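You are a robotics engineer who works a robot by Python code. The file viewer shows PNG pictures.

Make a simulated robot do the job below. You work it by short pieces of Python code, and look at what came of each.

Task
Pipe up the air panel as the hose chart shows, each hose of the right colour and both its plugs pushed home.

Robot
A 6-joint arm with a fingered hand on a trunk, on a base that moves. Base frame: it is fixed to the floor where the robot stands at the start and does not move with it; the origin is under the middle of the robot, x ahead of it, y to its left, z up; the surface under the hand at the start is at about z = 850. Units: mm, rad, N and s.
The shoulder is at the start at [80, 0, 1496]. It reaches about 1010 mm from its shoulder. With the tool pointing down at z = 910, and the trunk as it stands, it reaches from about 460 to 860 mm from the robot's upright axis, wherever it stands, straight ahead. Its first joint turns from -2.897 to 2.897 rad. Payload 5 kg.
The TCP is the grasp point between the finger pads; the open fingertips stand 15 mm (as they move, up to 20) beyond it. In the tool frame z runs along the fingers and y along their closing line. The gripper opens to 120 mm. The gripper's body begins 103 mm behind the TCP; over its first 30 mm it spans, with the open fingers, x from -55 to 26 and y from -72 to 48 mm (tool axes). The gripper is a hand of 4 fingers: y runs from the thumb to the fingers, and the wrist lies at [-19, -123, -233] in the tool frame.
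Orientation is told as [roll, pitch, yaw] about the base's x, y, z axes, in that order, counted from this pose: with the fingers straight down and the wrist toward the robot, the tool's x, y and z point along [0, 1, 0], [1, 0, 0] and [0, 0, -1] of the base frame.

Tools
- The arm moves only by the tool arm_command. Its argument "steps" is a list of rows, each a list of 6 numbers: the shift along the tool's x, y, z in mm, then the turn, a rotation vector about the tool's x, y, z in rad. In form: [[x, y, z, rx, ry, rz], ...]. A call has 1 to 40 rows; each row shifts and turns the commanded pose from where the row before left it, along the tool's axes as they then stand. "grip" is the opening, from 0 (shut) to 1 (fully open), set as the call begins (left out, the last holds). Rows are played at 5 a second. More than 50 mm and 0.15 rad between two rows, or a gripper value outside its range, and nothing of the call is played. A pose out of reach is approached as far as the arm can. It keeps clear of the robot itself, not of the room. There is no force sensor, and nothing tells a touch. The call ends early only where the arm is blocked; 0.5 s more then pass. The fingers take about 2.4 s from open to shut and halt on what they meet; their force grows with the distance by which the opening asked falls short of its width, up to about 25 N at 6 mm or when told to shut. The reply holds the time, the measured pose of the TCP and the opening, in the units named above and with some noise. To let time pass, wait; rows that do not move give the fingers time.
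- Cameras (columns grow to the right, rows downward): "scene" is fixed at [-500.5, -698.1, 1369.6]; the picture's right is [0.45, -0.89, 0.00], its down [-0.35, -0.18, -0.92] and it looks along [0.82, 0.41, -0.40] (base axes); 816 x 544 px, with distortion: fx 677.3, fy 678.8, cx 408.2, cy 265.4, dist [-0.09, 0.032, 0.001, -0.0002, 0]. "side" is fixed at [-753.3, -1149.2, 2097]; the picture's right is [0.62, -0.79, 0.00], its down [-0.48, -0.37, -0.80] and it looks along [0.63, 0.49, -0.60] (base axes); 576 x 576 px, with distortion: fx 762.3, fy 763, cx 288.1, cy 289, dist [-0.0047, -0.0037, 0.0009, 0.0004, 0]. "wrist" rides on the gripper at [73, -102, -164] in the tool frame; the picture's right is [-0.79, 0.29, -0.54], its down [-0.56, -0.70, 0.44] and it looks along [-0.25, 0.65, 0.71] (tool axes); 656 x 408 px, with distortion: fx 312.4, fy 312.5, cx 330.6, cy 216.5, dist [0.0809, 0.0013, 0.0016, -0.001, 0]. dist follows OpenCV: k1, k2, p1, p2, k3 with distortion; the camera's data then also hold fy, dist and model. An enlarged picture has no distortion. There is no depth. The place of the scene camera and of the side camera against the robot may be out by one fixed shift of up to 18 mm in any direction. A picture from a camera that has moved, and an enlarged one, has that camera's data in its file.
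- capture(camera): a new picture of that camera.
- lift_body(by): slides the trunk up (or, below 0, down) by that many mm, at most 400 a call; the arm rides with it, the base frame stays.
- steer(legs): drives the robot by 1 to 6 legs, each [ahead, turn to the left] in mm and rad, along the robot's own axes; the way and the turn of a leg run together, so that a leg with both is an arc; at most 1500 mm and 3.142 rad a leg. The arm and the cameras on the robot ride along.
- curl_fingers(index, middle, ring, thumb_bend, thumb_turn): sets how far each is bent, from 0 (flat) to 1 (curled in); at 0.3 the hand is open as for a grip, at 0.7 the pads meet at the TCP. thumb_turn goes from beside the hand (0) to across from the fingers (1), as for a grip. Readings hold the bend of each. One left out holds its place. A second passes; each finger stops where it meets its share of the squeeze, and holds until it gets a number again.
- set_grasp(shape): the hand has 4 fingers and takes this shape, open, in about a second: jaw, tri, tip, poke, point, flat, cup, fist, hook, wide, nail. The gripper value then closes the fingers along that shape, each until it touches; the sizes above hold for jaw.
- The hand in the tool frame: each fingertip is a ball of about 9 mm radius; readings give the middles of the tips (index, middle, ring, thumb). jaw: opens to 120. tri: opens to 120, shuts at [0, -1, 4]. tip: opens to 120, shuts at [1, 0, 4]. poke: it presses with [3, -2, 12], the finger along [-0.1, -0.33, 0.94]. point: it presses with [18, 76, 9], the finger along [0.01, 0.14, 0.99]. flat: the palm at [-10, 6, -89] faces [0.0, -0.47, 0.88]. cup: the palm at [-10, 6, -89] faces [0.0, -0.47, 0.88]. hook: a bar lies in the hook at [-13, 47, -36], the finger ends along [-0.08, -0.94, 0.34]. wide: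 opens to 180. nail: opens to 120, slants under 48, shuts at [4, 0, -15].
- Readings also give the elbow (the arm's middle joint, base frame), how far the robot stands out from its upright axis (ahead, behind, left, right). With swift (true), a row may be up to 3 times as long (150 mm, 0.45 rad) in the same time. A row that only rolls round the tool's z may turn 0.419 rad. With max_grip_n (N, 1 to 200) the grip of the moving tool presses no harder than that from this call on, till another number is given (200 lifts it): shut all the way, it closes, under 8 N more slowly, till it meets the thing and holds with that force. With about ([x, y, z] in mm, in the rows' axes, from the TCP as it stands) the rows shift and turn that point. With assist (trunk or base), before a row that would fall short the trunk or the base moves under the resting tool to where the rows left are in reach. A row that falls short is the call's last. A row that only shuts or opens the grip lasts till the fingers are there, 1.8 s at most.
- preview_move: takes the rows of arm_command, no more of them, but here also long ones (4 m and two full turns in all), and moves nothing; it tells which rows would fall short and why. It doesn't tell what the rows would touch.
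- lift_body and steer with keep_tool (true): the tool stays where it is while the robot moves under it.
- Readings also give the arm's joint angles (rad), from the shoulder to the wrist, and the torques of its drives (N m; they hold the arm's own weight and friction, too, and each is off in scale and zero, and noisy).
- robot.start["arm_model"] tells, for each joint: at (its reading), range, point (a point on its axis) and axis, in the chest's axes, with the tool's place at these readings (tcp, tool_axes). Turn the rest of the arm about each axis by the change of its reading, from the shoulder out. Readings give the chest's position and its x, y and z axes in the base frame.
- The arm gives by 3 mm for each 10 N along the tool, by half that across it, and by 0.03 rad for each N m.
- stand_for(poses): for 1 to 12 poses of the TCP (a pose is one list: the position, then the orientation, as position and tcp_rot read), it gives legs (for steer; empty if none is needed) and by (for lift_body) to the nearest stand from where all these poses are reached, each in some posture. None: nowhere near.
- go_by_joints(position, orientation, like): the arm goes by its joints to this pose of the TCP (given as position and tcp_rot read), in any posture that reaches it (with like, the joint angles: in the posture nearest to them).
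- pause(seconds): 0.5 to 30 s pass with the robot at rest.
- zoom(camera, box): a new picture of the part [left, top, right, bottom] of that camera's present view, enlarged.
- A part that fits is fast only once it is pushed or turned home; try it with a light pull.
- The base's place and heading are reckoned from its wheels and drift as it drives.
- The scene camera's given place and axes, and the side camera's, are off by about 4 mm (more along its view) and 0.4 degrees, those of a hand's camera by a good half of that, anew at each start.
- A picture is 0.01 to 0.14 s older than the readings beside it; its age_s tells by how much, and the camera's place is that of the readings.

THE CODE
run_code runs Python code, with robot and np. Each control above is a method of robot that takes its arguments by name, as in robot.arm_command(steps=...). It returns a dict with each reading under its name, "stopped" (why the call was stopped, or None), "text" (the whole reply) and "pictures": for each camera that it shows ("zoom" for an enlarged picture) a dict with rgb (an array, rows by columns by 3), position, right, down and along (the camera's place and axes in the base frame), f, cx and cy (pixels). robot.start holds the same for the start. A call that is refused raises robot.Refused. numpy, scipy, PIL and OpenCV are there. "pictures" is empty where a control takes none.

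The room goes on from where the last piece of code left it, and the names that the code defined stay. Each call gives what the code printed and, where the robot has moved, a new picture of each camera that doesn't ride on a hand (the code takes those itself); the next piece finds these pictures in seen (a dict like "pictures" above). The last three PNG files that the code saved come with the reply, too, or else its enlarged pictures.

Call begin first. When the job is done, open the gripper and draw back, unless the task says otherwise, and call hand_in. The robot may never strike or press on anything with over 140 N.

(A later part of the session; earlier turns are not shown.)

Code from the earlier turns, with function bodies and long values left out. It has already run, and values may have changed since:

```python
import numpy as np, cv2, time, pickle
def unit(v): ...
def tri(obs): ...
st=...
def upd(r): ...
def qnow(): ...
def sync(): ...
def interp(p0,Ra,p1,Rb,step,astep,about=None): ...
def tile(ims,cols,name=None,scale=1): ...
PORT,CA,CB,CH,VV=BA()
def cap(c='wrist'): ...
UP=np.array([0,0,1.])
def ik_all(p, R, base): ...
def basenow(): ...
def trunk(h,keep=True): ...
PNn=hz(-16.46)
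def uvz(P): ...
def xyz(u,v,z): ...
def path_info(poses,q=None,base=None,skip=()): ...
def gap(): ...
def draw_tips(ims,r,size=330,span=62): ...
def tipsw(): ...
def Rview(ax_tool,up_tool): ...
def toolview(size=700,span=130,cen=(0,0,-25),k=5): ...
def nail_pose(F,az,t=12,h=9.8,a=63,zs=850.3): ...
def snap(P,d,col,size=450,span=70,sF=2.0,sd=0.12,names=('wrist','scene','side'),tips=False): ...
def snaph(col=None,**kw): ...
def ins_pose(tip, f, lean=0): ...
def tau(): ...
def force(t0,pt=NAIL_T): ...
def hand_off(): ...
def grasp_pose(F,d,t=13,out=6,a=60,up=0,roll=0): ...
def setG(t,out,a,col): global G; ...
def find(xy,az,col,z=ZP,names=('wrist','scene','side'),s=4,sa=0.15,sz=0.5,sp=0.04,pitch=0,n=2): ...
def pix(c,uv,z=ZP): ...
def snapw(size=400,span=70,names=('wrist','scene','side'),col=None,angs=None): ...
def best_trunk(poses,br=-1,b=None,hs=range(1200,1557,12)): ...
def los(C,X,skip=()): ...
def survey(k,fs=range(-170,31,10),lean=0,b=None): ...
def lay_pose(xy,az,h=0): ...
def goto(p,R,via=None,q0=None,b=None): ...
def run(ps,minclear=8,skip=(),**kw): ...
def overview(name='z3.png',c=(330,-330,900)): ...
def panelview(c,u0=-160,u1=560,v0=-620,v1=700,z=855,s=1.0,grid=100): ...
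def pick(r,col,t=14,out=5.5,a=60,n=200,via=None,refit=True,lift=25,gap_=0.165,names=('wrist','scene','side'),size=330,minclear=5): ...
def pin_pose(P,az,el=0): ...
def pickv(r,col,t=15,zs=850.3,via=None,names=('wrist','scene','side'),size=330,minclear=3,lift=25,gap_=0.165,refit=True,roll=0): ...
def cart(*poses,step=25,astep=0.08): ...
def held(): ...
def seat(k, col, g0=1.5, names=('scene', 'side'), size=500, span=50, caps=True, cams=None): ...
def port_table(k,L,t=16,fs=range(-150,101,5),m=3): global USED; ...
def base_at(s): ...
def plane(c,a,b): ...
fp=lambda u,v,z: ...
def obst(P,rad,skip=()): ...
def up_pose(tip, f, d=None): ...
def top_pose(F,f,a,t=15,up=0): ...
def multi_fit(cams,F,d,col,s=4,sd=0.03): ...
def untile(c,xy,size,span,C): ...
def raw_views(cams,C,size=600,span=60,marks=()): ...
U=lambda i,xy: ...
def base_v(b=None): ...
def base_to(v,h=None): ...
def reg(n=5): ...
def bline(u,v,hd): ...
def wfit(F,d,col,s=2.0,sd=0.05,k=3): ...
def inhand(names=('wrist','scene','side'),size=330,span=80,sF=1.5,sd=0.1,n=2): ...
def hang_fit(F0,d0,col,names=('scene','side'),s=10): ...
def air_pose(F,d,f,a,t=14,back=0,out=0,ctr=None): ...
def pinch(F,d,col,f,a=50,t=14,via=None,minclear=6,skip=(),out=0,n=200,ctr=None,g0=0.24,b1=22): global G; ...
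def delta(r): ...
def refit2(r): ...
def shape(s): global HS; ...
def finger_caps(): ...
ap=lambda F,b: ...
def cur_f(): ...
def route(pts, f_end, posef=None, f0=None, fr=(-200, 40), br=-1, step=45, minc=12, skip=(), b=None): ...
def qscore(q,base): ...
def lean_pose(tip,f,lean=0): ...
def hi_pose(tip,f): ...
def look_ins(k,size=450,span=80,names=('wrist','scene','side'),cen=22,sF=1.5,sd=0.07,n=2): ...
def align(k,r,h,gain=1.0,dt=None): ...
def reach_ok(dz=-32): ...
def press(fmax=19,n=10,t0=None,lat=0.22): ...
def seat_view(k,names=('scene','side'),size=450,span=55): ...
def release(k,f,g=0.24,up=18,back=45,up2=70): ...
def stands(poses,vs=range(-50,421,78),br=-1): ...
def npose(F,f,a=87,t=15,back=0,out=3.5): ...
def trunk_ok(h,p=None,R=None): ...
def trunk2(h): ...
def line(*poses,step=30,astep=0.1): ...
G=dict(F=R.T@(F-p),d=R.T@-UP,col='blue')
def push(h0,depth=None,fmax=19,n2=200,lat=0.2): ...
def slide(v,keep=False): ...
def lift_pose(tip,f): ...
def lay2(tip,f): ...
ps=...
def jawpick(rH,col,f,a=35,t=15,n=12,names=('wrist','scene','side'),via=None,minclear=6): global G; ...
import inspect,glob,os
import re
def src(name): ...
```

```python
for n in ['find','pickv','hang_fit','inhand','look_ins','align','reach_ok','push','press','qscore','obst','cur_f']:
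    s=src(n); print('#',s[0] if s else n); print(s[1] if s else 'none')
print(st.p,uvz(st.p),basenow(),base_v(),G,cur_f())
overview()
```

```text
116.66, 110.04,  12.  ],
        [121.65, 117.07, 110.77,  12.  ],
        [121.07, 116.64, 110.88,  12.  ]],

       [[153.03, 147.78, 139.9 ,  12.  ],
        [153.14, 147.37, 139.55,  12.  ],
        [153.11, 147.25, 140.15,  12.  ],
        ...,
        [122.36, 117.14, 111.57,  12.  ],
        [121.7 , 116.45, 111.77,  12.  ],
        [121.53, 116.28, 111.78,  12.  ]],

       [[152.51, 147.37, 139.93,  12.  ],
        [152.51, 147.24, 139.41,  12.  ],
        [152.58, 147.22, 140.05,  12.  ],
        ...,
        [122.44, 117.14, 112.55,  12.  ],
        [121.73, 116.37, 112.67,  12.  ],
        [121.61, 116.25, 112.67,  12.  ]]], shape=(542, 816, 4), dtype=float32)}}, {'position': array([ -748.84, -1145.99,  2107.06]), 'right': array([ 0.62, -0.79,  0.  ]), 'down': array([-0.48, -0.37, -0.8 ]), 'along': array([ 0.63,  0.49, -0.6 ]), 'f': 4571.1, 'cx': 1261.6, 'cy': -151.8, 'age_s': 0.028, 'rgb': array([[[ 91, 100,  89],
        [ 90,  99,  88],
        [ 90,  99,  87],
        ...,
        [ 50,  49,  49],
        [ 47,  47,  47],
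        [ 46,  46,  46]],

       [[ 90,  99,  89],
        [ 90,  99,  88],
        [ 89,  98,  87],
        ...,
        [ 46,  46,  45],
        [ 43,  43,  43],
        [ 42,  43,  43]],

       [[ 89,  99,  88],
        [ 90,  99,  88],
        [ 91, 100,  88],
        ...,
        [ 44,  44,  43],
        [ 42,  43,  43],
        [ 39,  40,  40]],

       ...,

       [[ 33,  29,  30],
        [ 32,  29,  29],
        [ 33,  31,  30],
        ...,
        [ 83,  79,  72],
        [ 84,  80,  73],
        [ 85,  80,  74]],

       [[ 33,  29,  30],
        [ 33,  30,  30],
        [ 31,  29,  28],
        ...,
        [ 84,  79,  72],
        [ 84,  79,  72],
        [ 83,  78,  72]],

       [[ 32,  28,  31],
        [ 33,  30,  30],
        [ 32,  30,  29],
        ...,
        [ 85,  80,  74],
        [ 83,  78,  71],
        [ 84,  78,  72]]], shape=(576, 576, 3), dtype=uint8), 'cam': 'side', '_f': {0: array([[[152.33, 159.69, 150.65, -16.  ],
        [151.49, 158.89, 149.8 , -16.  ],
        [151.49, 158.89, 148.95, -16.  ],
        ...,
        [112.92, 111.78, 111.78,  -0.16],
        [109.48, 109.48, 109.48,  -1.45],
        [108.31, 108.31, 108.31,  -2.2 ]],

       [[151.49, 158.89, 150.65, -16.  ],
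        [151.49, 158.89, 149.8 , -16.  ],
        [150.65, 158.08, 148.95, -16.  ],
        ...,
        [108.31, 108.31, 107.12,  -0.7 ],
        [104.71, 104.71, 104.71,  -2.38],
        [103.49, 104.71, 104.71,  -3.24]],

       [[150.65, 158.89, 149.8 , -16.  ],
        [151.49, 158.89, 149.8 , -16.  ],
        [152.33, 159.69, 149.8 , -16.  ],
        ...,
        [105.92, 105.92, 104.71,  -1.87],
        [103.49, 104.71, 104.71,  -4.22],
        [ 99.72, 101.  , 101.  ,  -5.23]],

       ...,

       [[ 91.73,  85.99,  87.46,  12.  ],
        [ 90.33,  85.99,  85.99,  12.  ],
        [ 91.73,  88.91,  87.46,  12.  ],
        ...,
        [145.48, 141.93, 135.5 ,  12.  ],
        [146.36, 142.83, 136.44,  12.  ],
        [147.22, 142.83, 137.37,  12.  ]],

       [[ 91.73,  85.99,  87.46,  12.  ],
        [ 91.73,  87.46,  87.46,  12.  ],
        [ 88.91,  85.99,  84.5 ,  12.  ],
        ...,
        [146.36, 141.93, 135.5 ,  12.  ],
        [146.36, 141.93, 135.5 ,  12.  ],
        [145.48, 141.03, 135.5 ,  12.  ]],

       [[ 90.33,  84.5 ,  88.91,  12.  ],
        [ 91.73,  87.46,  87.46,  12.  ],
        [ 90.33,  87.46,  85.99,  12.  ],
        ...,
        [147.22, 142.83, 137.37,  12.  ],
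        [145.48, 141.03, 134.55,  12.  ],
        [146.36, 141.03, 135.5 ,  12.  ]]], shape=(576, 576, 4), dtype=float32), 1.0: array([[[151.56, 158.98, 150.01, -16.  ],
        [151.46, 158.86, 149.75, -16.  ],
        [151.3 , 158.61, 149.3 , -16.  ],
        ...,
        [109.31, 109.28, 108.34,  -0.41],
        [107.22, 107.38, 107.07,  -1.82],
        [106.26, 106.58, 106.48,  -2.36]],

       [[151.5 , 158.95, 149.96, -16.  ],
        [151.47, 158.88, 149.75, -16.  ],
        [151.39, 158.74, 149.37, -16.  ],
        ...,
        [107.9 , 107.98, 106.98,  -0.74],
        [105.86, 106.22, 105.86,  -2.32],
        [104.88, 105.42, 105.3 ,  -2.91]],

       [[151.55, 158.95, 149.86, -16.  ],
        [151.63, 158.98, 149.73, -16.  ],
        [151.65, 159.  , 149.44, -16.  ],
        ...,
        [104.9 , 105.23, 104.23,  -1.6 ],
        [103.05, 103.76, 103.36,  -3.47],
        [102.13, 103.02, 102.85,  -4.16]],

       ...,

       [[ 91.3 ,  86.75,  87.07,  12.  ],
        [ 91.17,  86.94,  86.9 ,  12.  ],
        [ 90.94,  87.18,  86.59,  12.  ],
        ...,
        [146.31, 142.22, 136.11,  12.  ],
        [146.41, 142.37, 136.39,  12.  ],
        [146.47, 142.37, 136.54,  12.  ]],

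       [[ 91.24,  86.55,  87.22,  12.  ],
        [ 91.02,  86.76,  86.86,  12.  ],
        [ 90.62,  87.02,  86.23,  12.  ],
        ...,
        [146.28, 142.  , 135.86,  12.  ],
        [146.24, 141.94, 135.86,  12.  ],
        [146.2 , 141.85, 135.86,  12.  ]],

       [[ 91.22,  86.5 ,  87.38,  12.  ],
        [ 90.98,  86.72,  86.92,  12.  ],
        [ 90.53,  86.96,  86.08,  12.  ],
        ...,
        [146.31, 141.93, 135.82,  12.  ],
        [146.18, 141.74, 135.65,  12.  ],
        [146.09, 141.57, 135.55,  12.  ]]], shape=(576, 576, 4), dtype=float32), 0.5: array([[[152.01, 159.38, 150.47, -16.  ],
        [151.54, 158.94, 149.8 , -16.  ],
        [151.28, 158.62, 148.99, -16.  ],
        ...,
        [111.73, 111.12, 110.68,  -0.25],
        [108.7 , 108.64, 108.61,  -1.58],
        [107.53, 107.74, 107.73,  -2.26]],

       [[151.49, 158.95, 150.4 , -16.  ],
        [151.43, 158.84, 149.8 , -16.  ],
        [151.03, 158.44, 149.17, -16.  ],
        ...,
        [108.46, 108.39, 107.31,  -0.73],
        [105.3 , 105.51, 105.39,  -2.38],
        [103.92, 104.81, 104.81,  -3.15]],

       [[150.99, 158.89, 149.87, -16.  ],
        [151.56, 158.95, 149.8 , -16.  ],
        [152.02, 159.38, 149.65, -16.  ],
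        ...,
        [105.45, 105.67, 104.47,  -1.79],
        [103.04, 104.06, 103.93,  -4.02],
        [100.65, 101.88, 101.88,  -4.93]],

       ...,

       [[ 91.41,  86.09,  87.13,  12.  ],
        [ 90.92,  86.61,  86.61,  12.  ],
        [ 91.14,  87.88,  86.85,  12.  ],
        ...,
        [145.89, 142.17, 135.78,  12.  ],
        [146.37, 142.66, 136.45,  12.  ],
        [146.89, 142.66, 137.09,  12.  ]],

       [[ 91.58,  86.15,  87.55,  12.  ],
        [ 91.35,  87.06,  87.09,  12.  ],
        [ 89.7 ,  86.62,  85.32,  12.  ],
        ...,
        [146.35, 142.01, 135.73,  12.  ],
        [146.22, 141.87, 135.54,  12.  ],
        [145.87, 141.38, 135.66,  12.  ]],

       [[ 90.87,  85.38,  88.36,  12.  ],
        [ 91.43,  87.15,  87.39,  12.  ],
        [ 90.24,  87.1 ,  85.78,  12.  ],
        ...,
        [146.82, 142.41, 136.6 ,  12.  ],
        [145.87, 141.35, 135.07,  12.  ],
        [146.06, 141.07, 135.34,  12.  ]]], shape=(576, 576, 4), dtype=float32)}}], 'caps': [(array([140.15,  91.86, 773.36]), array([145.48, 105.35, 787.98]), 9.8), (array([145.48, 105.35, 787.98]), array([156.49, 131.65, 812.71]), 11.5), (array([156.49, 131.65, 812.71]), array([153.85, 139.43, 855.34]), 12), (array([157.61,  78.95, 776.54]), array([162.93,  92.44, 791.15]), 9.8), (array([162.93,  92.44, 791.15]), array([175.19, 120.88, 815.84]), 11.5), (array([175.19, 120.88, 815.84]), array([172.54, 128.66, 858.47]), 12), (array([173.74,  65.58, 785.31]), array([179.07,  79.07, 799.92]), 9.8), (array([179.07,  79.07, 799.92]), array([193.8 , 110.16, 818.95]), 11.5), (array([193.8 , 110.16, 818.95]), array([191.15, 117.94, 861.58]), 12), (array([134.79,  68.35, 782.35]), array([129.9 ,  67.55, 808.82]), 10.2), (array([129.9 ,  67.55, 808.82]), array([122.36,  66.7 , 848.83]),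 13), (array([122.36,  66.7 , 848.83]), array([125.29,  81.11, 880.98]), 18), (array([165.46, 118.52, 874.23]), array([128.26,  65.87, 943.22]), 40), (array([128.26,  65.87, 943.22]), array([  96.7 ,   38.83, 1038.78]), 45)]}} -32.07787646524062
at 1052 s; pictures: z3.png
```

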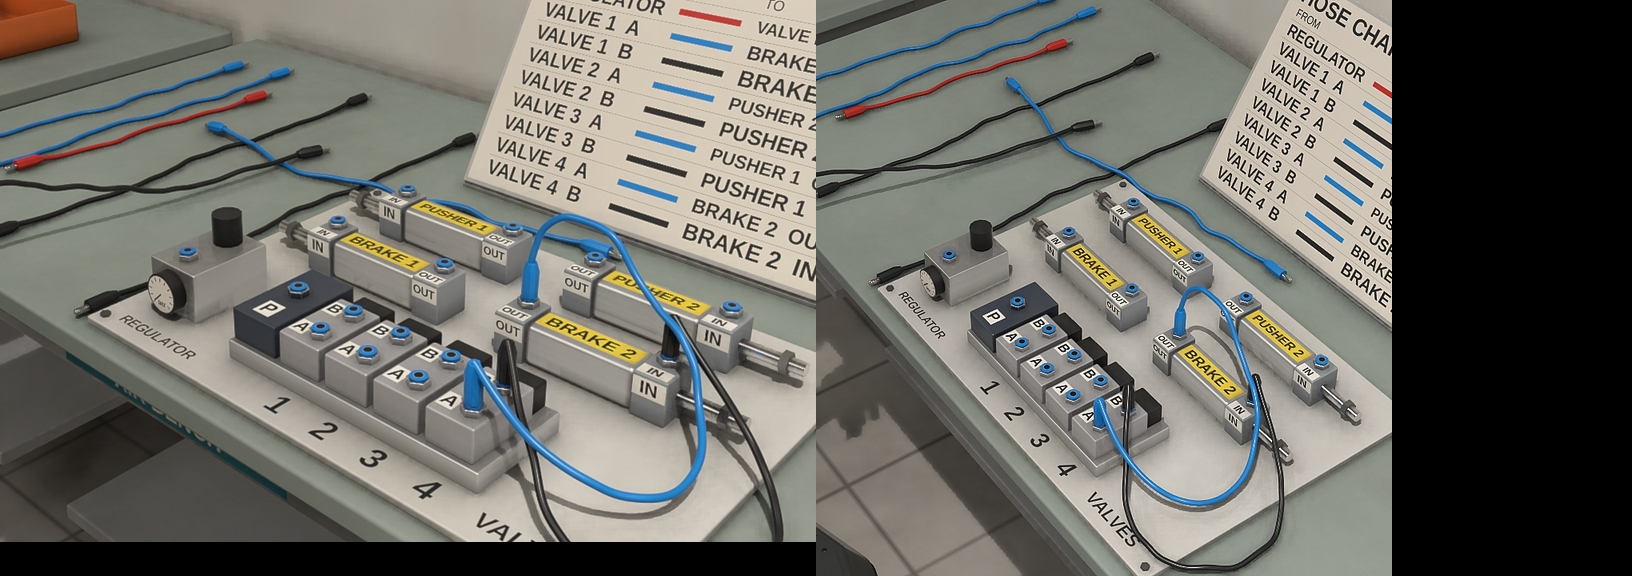

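```python
for n in ['find','pickv','hang_fit','inhand','look_ins','align','reach_ok','push','press','qscore','obst','cur_f']:
    s=src(n); print('#',s[0] if s else n); print(s[1] if s else 'none')
print(st.p,uvz(st.p),basenow(),base_v(),G['F'],G['d'],cur_f(),qnow())
overview(c=xyz(0,400,900))
```

```text
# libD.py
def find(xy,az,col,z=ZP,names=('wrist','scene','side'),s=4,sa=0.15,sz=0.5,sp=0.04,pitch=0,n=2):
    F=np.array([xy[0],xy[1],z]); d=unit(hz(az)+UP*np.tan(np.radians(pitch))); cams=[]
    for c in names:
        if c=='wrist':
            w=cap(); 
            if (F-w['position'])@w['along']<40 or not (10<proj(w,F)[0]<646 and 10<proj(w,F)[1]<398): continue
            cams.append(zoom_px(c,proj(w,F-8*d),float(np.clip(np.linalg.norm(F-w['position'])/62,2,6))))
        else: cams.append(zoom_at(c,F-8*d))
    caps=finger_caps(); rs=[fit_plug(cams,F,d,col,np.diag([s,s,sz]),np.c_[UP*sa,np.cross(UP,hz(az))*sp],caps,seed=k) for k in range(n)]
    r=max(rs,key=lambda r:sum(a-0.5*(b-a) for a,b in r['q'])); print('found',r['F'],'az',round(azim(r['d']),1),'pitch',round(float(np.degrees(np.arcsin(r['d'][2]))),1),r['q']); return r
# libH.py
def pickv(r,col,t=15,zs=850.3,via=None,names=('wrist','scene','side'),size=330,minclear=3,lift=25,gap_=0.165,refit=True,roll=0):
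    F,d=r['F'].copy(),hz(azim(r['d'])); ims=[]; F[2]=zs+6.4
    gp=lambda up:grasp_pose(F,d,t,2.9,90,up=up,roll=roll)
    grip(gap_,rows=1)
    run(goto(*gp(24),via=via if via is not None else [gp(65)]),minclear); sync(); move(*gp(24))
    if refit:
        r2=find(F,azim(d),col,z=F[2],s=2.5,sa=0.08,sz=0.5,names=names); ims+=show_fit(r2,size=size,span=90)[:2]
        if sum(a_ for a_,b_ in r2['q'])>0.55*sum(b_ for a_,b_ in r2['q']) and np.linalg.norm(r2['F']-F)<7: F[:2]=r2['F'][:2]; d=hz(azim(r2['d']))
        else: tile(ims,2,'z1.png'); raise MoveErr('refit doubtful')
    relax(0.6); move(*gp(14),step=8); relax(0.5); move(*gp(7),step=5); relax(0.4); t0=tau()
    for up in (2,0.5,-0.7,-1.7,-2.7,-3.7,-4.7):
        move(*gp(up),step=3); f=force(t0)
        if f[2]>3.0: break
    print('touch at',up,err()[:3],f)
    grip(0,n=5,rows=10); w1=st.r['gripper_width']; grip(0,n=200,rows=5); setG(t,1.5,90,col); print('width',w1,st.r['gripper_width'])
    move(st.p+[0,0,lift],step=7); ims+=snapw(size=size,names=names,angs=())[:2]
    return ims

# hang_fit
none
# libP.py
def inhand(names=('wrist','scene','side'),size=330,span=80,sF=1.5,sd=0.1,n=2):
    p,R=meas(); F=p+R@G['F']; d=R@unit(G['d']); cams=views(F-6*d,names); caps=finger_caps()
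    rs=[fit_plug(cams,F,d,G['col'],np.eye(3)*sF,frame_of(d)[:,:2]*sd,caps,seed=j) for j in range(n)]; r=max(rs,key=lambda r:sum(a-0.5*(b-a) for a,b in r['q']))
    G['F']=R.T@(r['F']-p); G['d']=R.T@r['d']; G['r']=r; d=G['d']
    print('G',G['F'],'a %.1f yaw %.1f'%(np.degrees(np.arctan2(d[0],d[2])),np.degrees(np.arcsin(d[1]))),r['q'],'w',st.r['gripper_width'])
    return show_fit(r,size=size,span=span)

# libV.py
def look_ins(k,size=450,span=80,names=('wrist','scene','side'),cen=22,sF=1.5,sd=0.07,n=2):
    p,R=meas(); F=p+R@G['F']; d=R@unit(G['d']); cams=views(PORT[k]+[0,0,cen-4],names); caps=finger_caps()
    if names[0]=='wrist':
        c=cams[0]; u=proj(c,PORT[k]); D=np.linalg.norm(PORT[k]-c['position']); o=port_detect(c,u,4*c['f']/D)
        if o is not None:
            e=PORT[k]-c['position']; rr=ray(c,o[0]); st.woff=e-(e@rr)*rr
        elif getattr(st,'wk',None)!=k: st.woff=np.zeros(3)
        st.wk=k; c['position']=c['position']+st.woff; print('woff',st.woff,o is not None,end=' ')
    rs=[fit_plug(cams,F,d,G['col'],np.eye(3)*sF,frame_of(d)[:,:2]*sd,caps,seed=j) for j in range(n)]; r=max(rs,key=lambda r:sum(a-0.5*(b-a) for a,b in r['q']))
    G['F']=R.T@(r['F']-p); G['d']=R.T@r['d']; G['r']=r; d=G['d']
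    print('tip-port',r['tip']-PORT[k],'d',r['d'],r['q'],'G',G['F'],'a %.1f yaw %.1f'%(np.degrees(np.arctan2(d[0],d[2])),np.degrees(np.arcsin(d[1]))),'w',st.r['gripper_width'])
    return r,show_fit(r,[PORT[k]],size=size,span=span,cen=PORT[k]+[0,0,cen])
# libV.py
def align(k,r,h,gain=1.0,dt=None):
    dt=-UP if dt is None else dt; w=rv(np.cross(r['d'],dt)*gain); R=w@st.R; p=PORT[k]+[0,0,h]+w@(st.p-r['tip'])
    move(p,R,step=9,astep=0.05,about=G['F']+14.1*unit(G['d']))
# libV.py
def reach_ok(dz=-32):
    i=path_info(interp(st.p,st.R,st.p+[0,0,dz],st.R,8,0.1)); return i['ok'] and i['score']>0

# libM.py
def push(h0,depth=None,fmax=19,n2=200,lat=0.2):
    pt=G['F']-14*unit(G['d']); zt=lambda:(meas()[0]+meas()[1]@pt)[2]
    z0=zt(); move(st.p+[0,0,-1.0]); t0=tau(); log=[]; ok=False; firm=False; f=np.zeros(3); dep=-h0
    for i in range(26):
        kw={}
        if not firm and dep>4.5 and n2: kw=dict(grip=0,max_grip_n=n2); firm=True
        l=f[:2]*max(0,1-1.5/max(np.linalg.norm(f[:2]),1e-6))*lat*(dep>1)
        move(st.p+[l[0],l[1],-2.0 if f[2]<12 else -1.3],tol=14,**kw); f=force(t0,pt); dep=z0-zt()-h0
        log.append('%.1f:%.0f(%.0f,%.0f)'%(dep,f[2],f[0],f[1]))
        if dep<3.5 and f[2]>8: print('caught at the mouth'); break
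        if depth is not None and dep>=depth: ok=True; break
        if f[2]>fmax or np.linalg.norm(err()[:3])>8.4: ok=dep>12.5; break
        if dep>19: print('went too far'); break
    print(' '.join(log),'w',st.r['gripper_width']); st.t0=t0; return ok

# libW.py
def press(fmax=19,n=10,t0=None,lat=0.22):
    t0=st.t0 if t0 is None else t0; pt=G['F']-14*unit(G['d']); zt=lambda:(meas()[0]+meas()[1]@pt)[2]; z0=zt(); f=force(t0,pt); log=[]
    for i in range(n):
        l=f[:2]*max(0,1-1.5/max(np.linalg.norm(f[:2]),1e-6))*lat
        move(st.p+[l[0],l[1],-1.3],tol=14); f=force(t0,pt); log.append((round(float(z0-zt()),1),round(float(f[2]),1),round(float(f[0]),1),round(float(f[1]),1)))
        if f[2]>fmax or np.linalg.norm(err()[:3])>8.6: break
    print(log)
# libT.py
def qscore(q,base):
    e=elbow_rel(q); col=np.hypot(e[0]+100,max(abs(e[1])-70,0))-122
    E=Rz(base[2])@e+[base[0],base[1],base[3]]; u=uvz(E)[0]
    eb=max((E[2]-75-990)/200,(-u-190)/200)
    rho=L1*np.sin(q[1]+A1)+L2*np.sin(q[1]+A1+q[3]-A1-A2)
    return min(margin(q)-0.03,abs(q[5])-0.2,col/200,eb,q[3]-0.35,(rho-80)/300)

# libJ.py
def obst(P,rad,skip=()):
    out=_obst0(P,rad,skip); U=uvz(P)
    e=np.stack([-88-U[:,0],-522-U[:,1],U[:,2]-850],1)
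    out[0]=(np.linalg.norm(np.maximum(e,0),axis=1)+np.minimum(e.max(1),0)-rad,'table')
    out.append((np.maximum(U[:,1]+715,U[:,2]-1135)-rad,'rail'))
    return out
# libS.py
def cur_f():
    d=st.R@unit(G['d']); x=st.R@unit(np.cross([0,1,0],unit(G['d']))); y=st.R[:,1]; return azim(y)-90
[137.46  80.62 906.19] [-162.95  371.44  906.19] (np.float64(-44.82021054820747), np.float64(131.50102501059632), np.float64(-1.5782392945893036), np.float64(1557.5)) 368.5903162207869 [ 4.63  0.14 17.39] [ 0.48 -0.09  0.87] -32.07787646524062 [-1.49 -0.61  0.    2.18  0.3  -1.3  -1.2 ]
at 1052 s; pictures: z3.png
```

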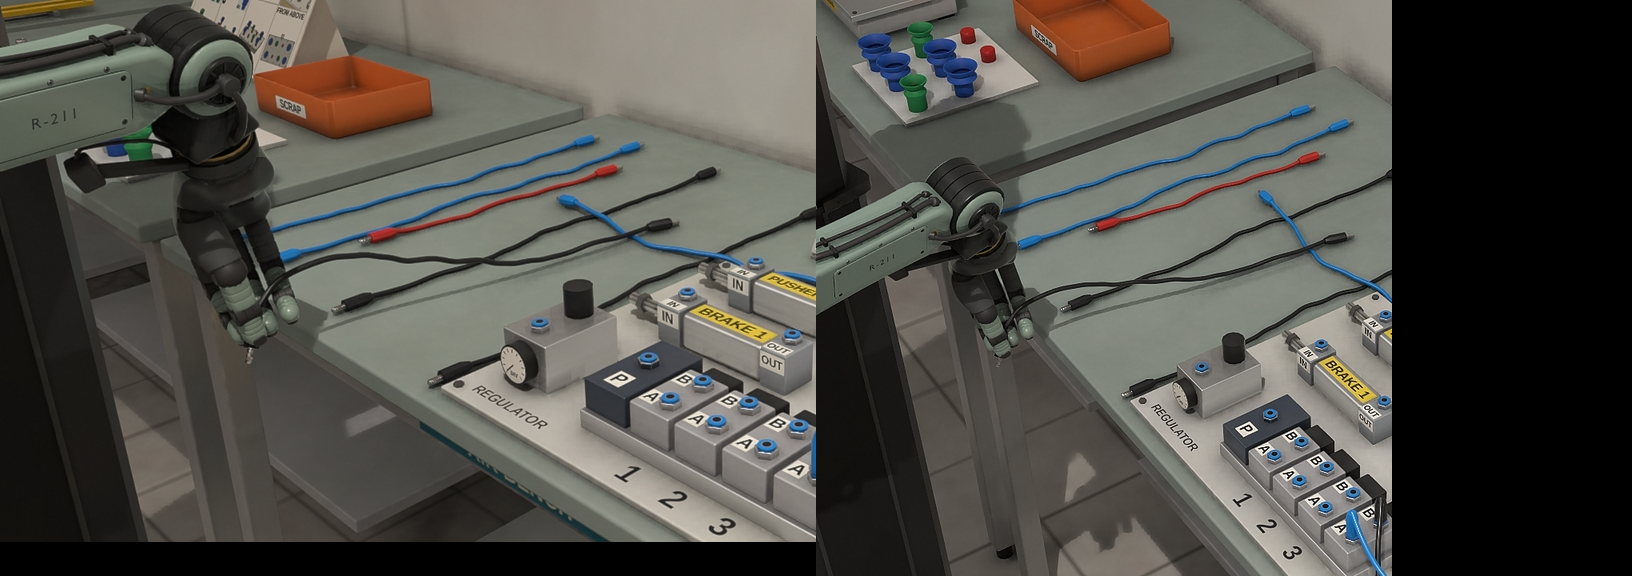

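```python
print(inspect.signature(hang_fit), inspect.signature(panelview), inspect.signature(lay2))
def sc(p,R,b,br=-1):
    c=[x for x in ik_all(p,R,b) if np.sign(x[5])==br]
    return round(float(qscore(c[0],b)),2) if c else -9
for v in range(370,801,60):
    b=base_to(v)[0]
    print(v,uvz([b[0],b[1],0])[:2].round(),sc(st.p,st.R,b))
for v in (550,650):
    b=base_to(v)[0]
    ps=route([xyz(-90,370,935),xyz(60,360,1020),xyz(170,370,1200),xyz(170,360,1320)],-100,hi_pose,b=b)
    q=[x for x in ik_all(st.p,st.R,b) if x[5]<0][0]
    print(v,{k:x for k,x in path_info(ps,q,b).items() if k!='q'})
```

```text
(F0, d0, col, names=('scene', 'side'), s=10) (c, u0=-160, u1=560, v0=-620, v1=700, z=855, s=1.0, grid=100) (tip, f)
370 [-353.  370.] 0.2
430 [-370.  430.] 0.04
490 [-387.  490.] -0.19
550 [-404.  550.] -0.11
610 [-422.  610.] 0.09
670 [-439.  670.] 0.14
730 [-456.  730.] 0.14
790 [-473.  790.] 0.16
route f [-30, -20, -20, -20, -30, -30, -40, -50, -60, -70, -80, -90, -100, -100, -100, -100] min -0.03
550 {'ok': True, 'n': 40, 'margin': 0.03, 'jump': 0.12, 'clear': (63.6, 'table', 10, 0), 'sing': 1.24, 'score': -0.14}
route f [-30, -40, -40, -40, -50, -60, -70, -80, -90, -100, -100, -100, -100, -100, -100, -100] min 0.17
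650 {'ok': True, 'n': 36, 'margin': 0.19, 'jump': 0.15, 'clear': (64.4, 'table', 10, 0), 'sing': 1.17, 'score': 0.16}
at 1052 s; pictures: none, as the robot has not moved
```

```python
for du,dz in [(80,40),(130,70),(170,100),(220,130)]:
    p=st.p+PNn*du+UP*dz
    print(du,dz,[sc(p,st.R,base_to(v)[0]) for v in range(370,701,40)])
```

```text
80 40 [0.23, 0.13, 0.07, 0.08, 0.14, 0.16, 0.13, 0.11, 0.11]
130 70 [0.23, 0.2, 0.21, 0.18, 0.14, 0.11, 0.09, 0.08, 0.09]
170 100 [0.22, 0.18, 0.14, 0.11, 0.08, 0.06, 0.05, 0.05, 0.06]
220 130 [0.13, 0.11, 0.08, 0.06, 0.04, 0.03, 0.03, 0.04, 0.06]
at 1052 s; pictures: none, as the robot has not moved
```

```python
run(line((st.p+PNn*120+UP*70,st.R)))
slide(650,keep=True); sync()
print(base_v(),uvz(st.p),basenow()[3])
ps=route([xyz(60,360,1060),xyz(170,370,1200),xyz(170,360,1320)],-100,hi_pose)
print({k:x for k,x in path_info(ps).items() if k!='q'})
overview(c=xyz(100,350,950))
```

```text
{'ok': True, 'n': 5, 'q': array([-1.4 , -0.28,  0.  ,  2.19,  0.31, -1.64, -1.19]), 'jump': 0.08, 'clear': (61.8, 'table', 8, 0), 'score': 0.22}
[-37.4, 419.2, -1.596] None 
649.6367046980549 [-43.4  367.81 978.  ] 1556.5
route f [-30, -50, -60, -70, -80, -90, -90, -90, -90, -100, -100, -100] min 0.25
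{'ok': True, 'n': 30, 'margin': 0.13, 'jump': 0.13, 'clear': (113.1, 'table', 0, 0), 'sing': 1.21, 'score': 0.1}
at 1061 s; pictures: scene, side, z3.png
```

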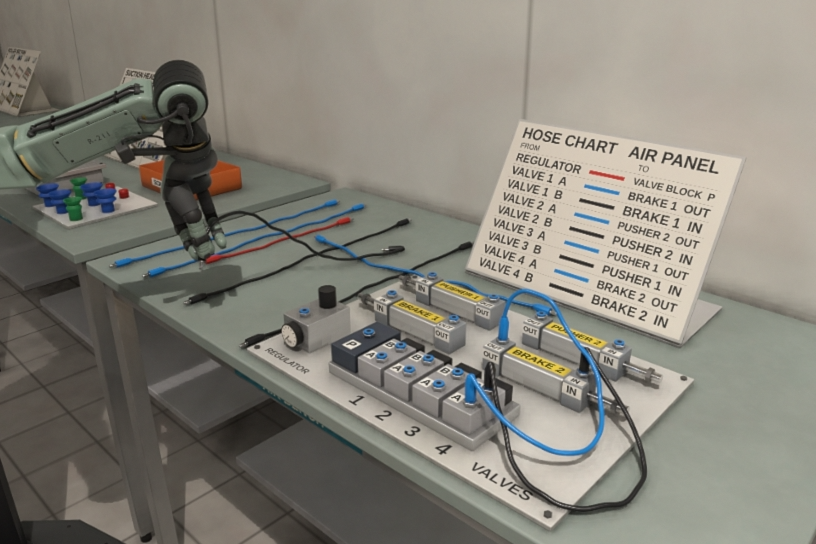

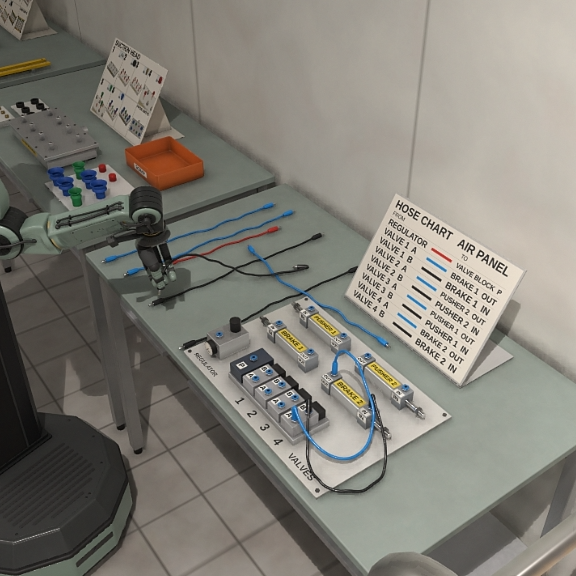

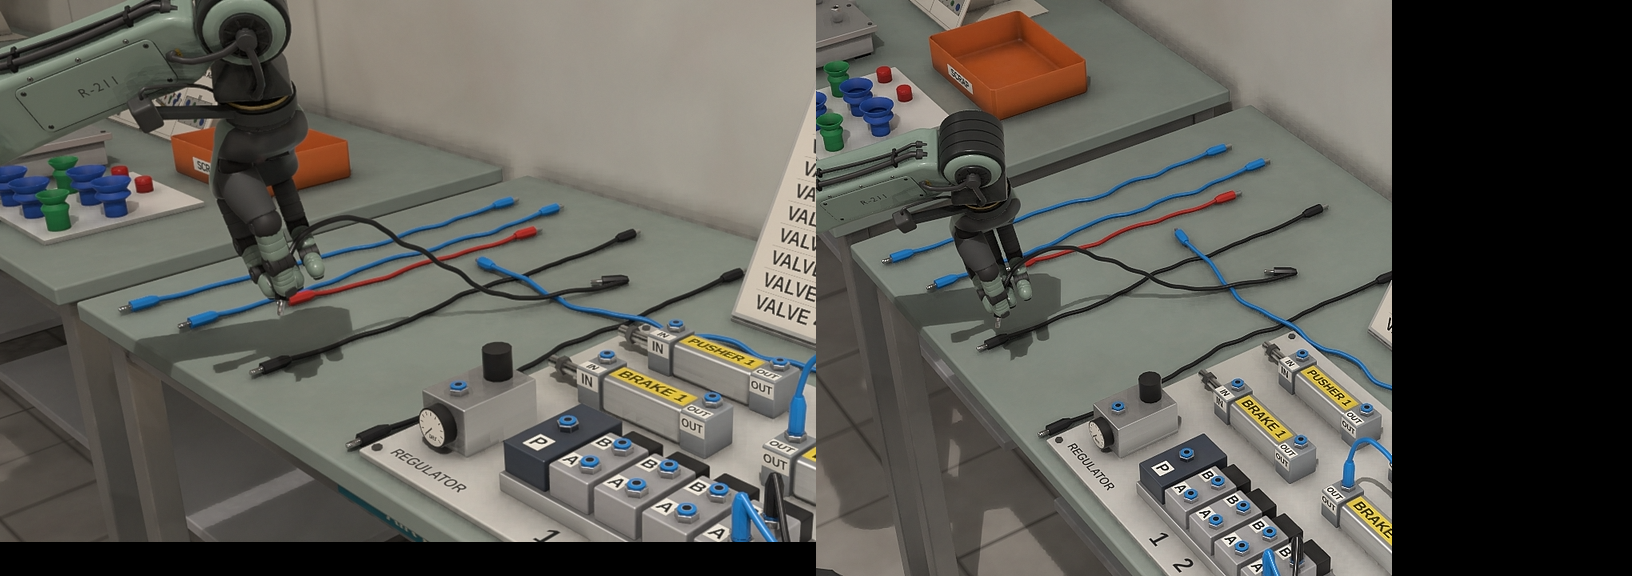

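```python
run(ps)
ims=inhand()
tile(ims,3,'z1.png')
overview(c=xyz(150,300,1080))
```

```text
{'ok': True, 'n': 30, 'q': array([-1.21,  0.45,  0.  ,  2.16, -0.53, -1.5 , -0.85]), 'jump': 0.13, 'clear': (113.1, 'table', 0, 0), 'score': 0.1}
G [ 4.78 -0.18 18.46] a 24.7 yaw -7.3 [(67, 67), (67, 116), (75, 108)] w 1.7
at 1070 s; pictures: scene, side, z1.png, z3.png
```

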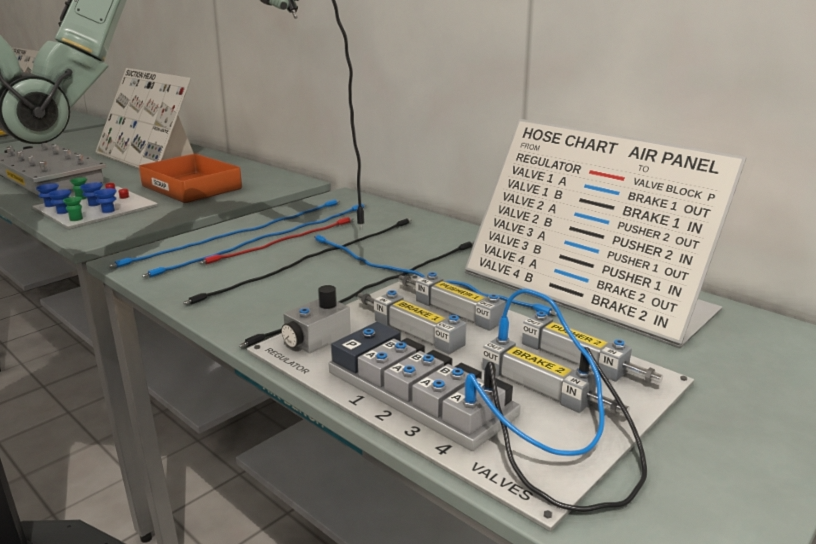

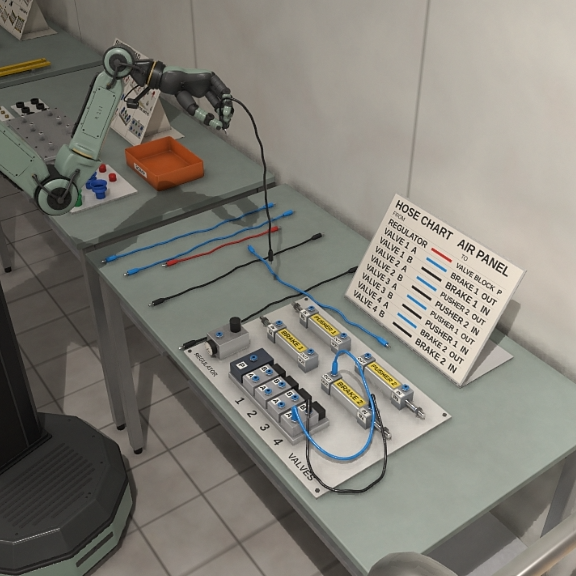

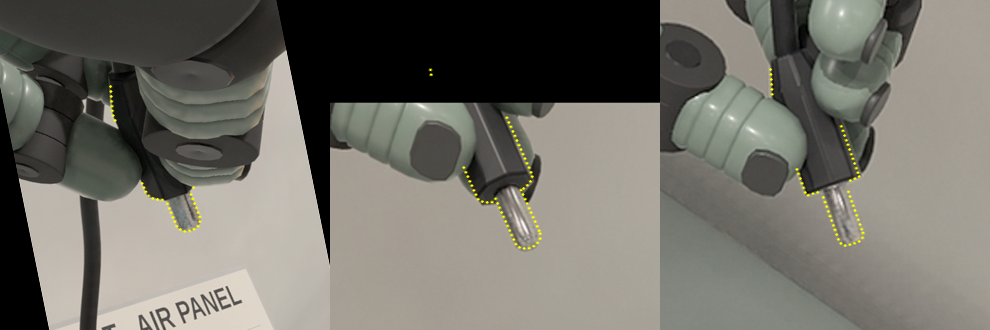

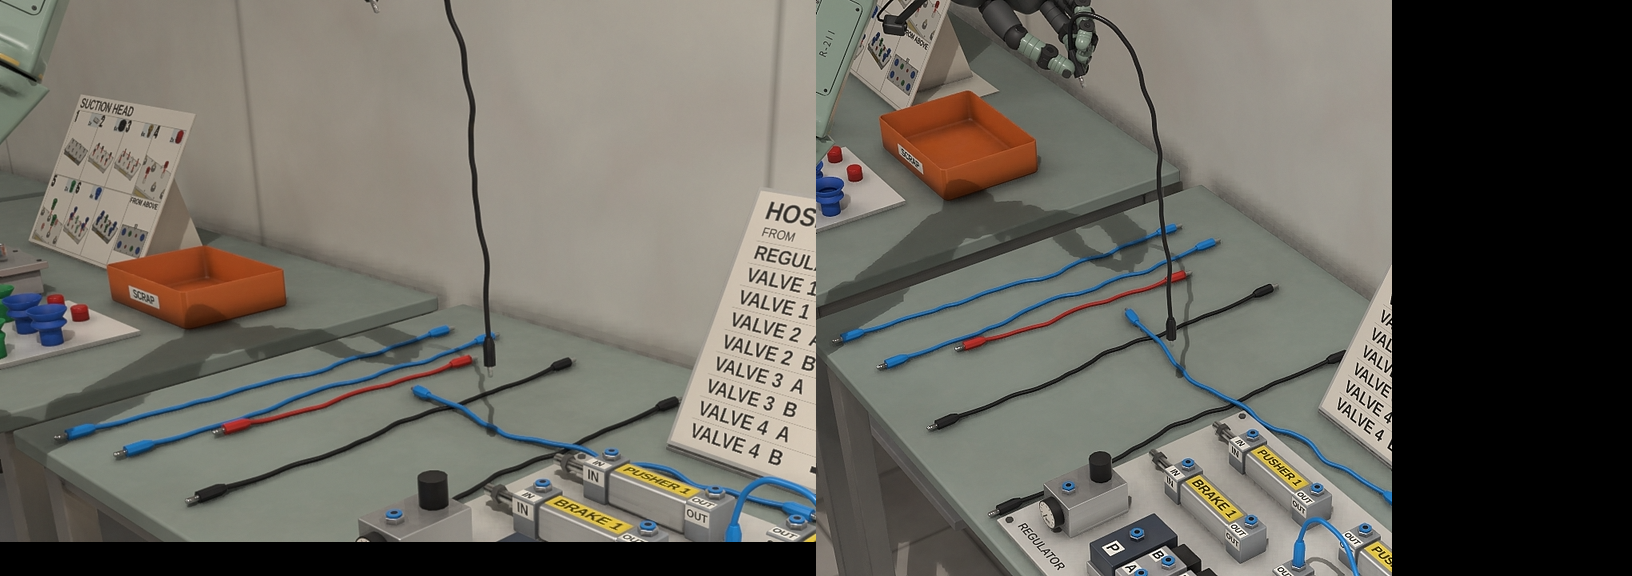

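```python
P,res=tri([(seen['scene'] if False else cap('scene'),np.array([362,226.])),(cap('side'),np.array([271.5,263.]))]) 
print(uvz(P),res, uvz(st.p+st.R@(G['F']+14.1*unit(G['d']))))
for v in (650,690,730):
    b=base_to(v)[0]
    ps=route([xyz(60,270,1330),xyz(-55,185,1330),xyz(-55,185,1150)],-160,hi_pose,b=b)
    q=[x for x in ik_all(st.p,st.R,b) if x[5]<0][0]
    print(v,{k:x for k,x in path_info(ps,q,b).items() if k!='q'})
```

```text
[249.22 298.53 956.64] [0.6 0.6] [ 170.43  357.58 1320.22]
route f [-100, -110, -110, -120, -130, -130, -140, -140, -150, -150, -160, -160, -160] min 0.22
650 {'ok': True, 'n': 25, 'margin': 0.25, 'jump': 0.08, 'clear': (234.5, 'box4', 0, 24), 'sing': 1.55, 'score': 0.22}
route f [-100, -110, -120, -130, -140, -150, -150, -150, -150, -160, -160, -160, -160] min 0.25
690 {'ok': True, 'n': 25, 'margin': 0.28, 'jump': 0.08, 'clear': (234.5, 'box4', 0, 24), 'sing': 1.5, 'score': 0.25}
route f [-100, -110, -120, -130, -140, -150, -160, -160, -160, -160, -160, -160, -160] min 0.25
730 {'ok': True, 'n': 24, 'margin': 0.29, 'jump': 0.08, 'clear': (234.5, 'box4', 0, 23), 'sing': 1.45, 'score': 0.26}
at 1070 s; pictures: none, as the robot has not moved
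```

```python
ps=route([xyz(150,350,1340),xyz(40,280,1340),xyz(-75,205,1340)],-160,hi_pose)
run(ps)
robot.pause(seconds=1.0)
a,b=cap('scene'),cap('side')
overview(c=xyz(-100,130,1000))
```

```text
route f [-100, -110, -110, -120, -130, -140, -140, -140, -160] min 0.14
{'ok': True, 'n': 18, 'q': array([-0.96,  0.51,  0.  ,  2.18, -1.16, -1.84, -0.6 ]), 'jump': 0.08, 'clear': (277.0, 'chart', 4, 0), 'score': 0.14}
at 1078 s; pictures: scene, side, z3.png
```

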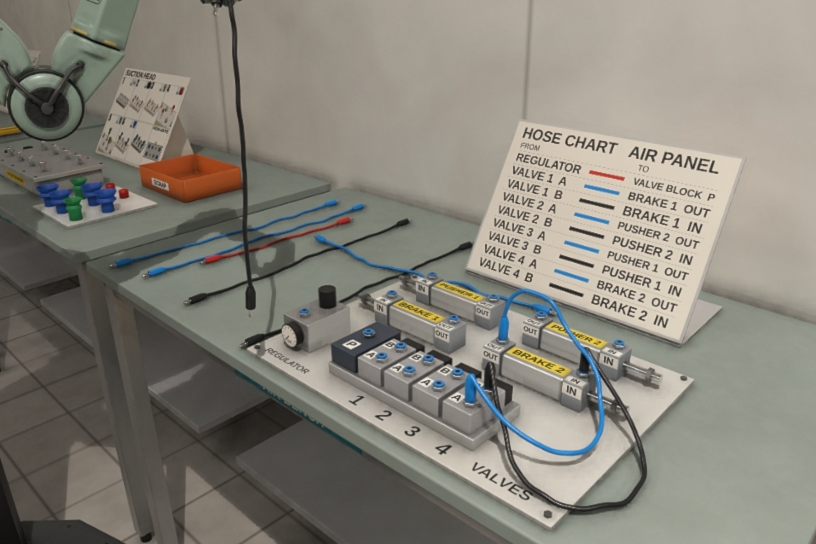

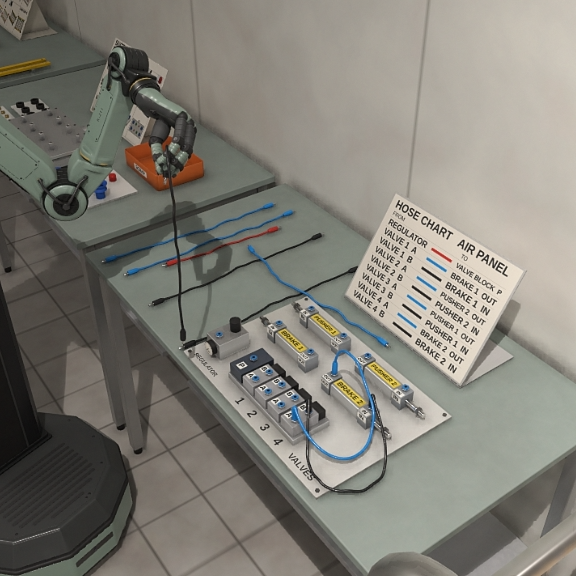

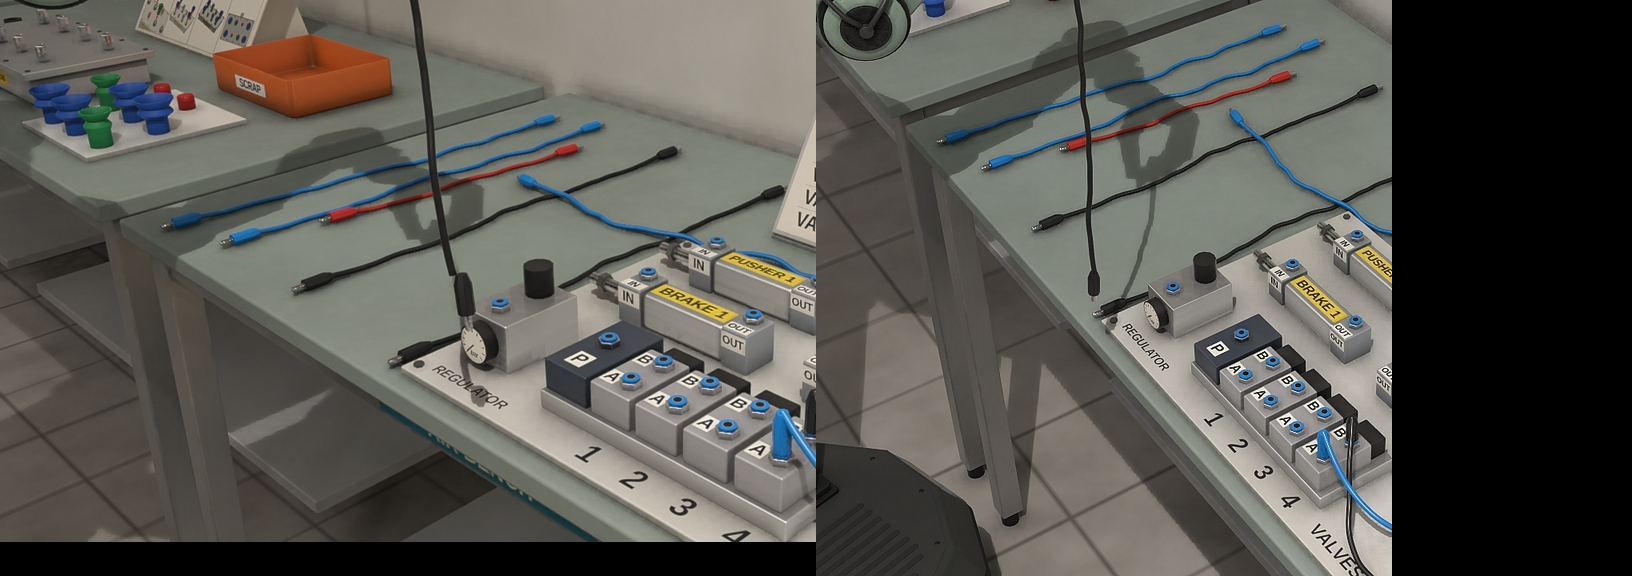

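```python
ps=route([xyz(-125,212,1335)],-160,hi_pose); run(ps)
robot.pause(seconds=2.0)
ps=route([xyz(-120,212,1110)],-160,hi_pose); run(ps)
overview(c=xyz(-100,130,920))
print(stands([up_pose(PORT['P1IN']+[0,0,h],f) for h in (-14,25) for f in (-140,)],vs=range(380,700,60)))
print(stands([up_pose(PORT['P1IN']+[0,0,h],f) for h in (-14,25) for f in (-120,)],vs=range(380,700,60)))
```

```text
route f [-160, -150, -160] min 0.12
{'ok': True, 'n': 4, 'q': array([-0.93,  0.43,  0.  ,  2.33, -1.15, -1.86, -0.67]), 'jump': 0.1, 'clear': (300.6, 'table', 23, 1), 'score': 0.12}
route f [-160, -160, -160, -160, -160, -160, -160] min 0.16
{'ok': True, 'n': 12, 'q': array([-0.79,  0.03,  0.  ,  2.2 , -0.76, -1.57, -0.03]), 'jump': 0.06, 'clear': (228.4, 'box4', 0, 11), 'score': 0.14}
v380 0.57@1550 | v440 0.63@1550 | v500 0.59@1526 | v560 0.56@1502 | v620 0.49@1454 | v680 0.41@1382
v380 0.48@1550 | v440 0.53@1550 | v500 0.51@1550 | v560 0.48@1526 | v620 0.51@1478 | v680 0.44@1430
at 1091 s; pictures: scene, side, z3.png
```

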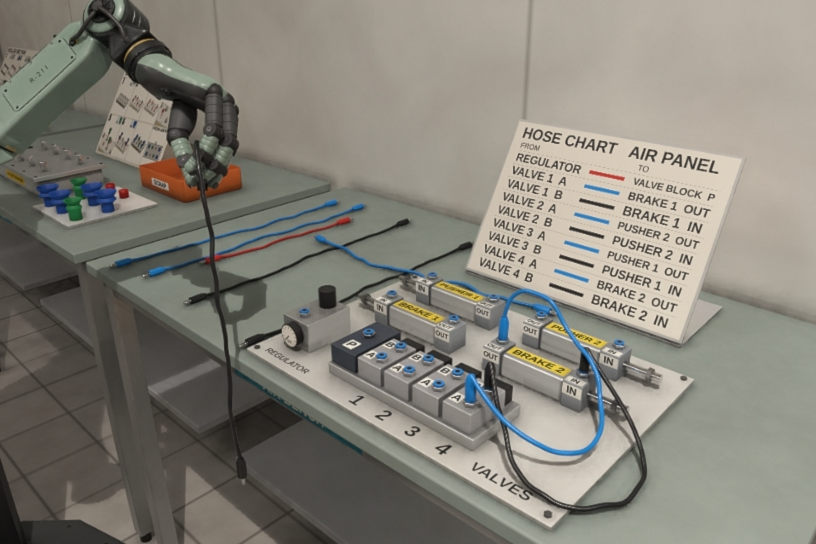

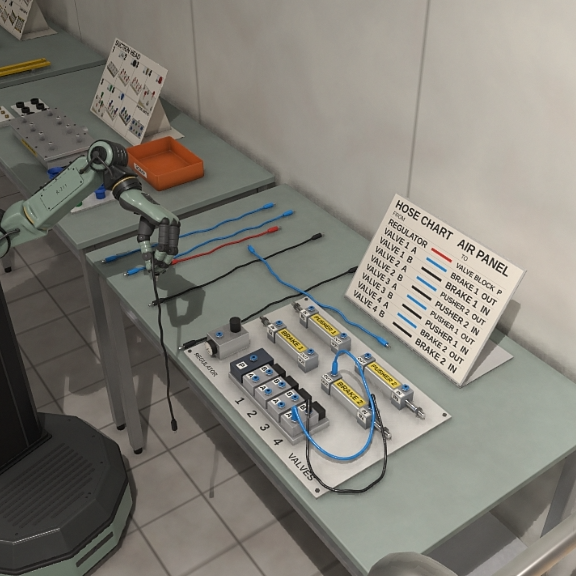

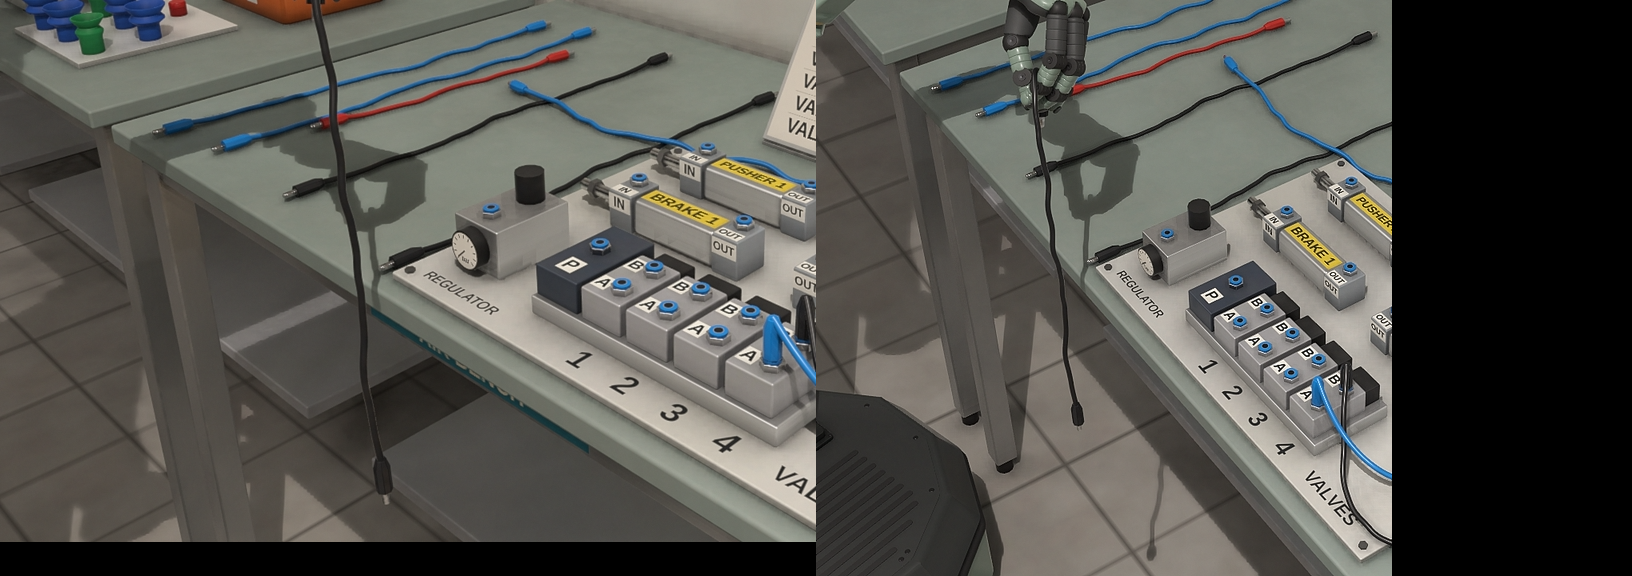

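```python
k='P1IN'
print([sc(*up_pose(PORT[k]+[0,0,h],-140),basenow()) for h in (-14,25)])
ps=route([xyz(-20,200,1050),xyz(120,170,1010),PORT[k]+[0,0,50]],-140,hi_pose)
print({k_:x for k_,x in path_info(ps).items() if k_!='q'})
```

```text
[-9, -9]
route f [-160, -160, -160, -160, -160, -160, -160, -160, -160, -160, -150, -140] min -0.04
{'ok': True, 'n': 22, 'margin': 0.28, 'jump': 0.24, 'clear': (68.0, 'P1IN', 0, 21), 'sing': 0.62, 'score': -0.04}
at 1091 s; pictures: none, as the robot has not moved
```

```python
ps=route([xyz(-20,200,1050),xyz(100,175,1015)],-160,hi_pose); run(ps)
print([sc(st.p,st.R,base_to(v)[0]) for v in range(650,470,-30)])
slide(500,keep=True); sync()
ps=route([PORT[k]+[0,0,50]],-140,hi_pose); run(ps)
reg()
ims=inhand(); tile(ims,3,'z1.png')
overview(c=xyz(80,80,920))
```

```text
route f [-160, -160, -160, -160, -160, -160, -160] min 0.25
{'ok': True, 'n': 12, 'q': array([-0.86,  0.42,  0.  ,  1.42, -0.7 , -1.3 ,  0.38]), 'jump': 0.09, 'clear': (94.7, 'box4', 1, 11), 'score': 0.39}
[0.67, 0.62, 0.57, 0.52, 0.47, 0.43]
Traceback (most recent call last):
  File "code188", line 3, in <module>
    slide(500,keep=True); sync()
    ~~~~~^^^^^^^^^^^^^^^
AssertionError
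at 1098 s; pictures: scene, side
```

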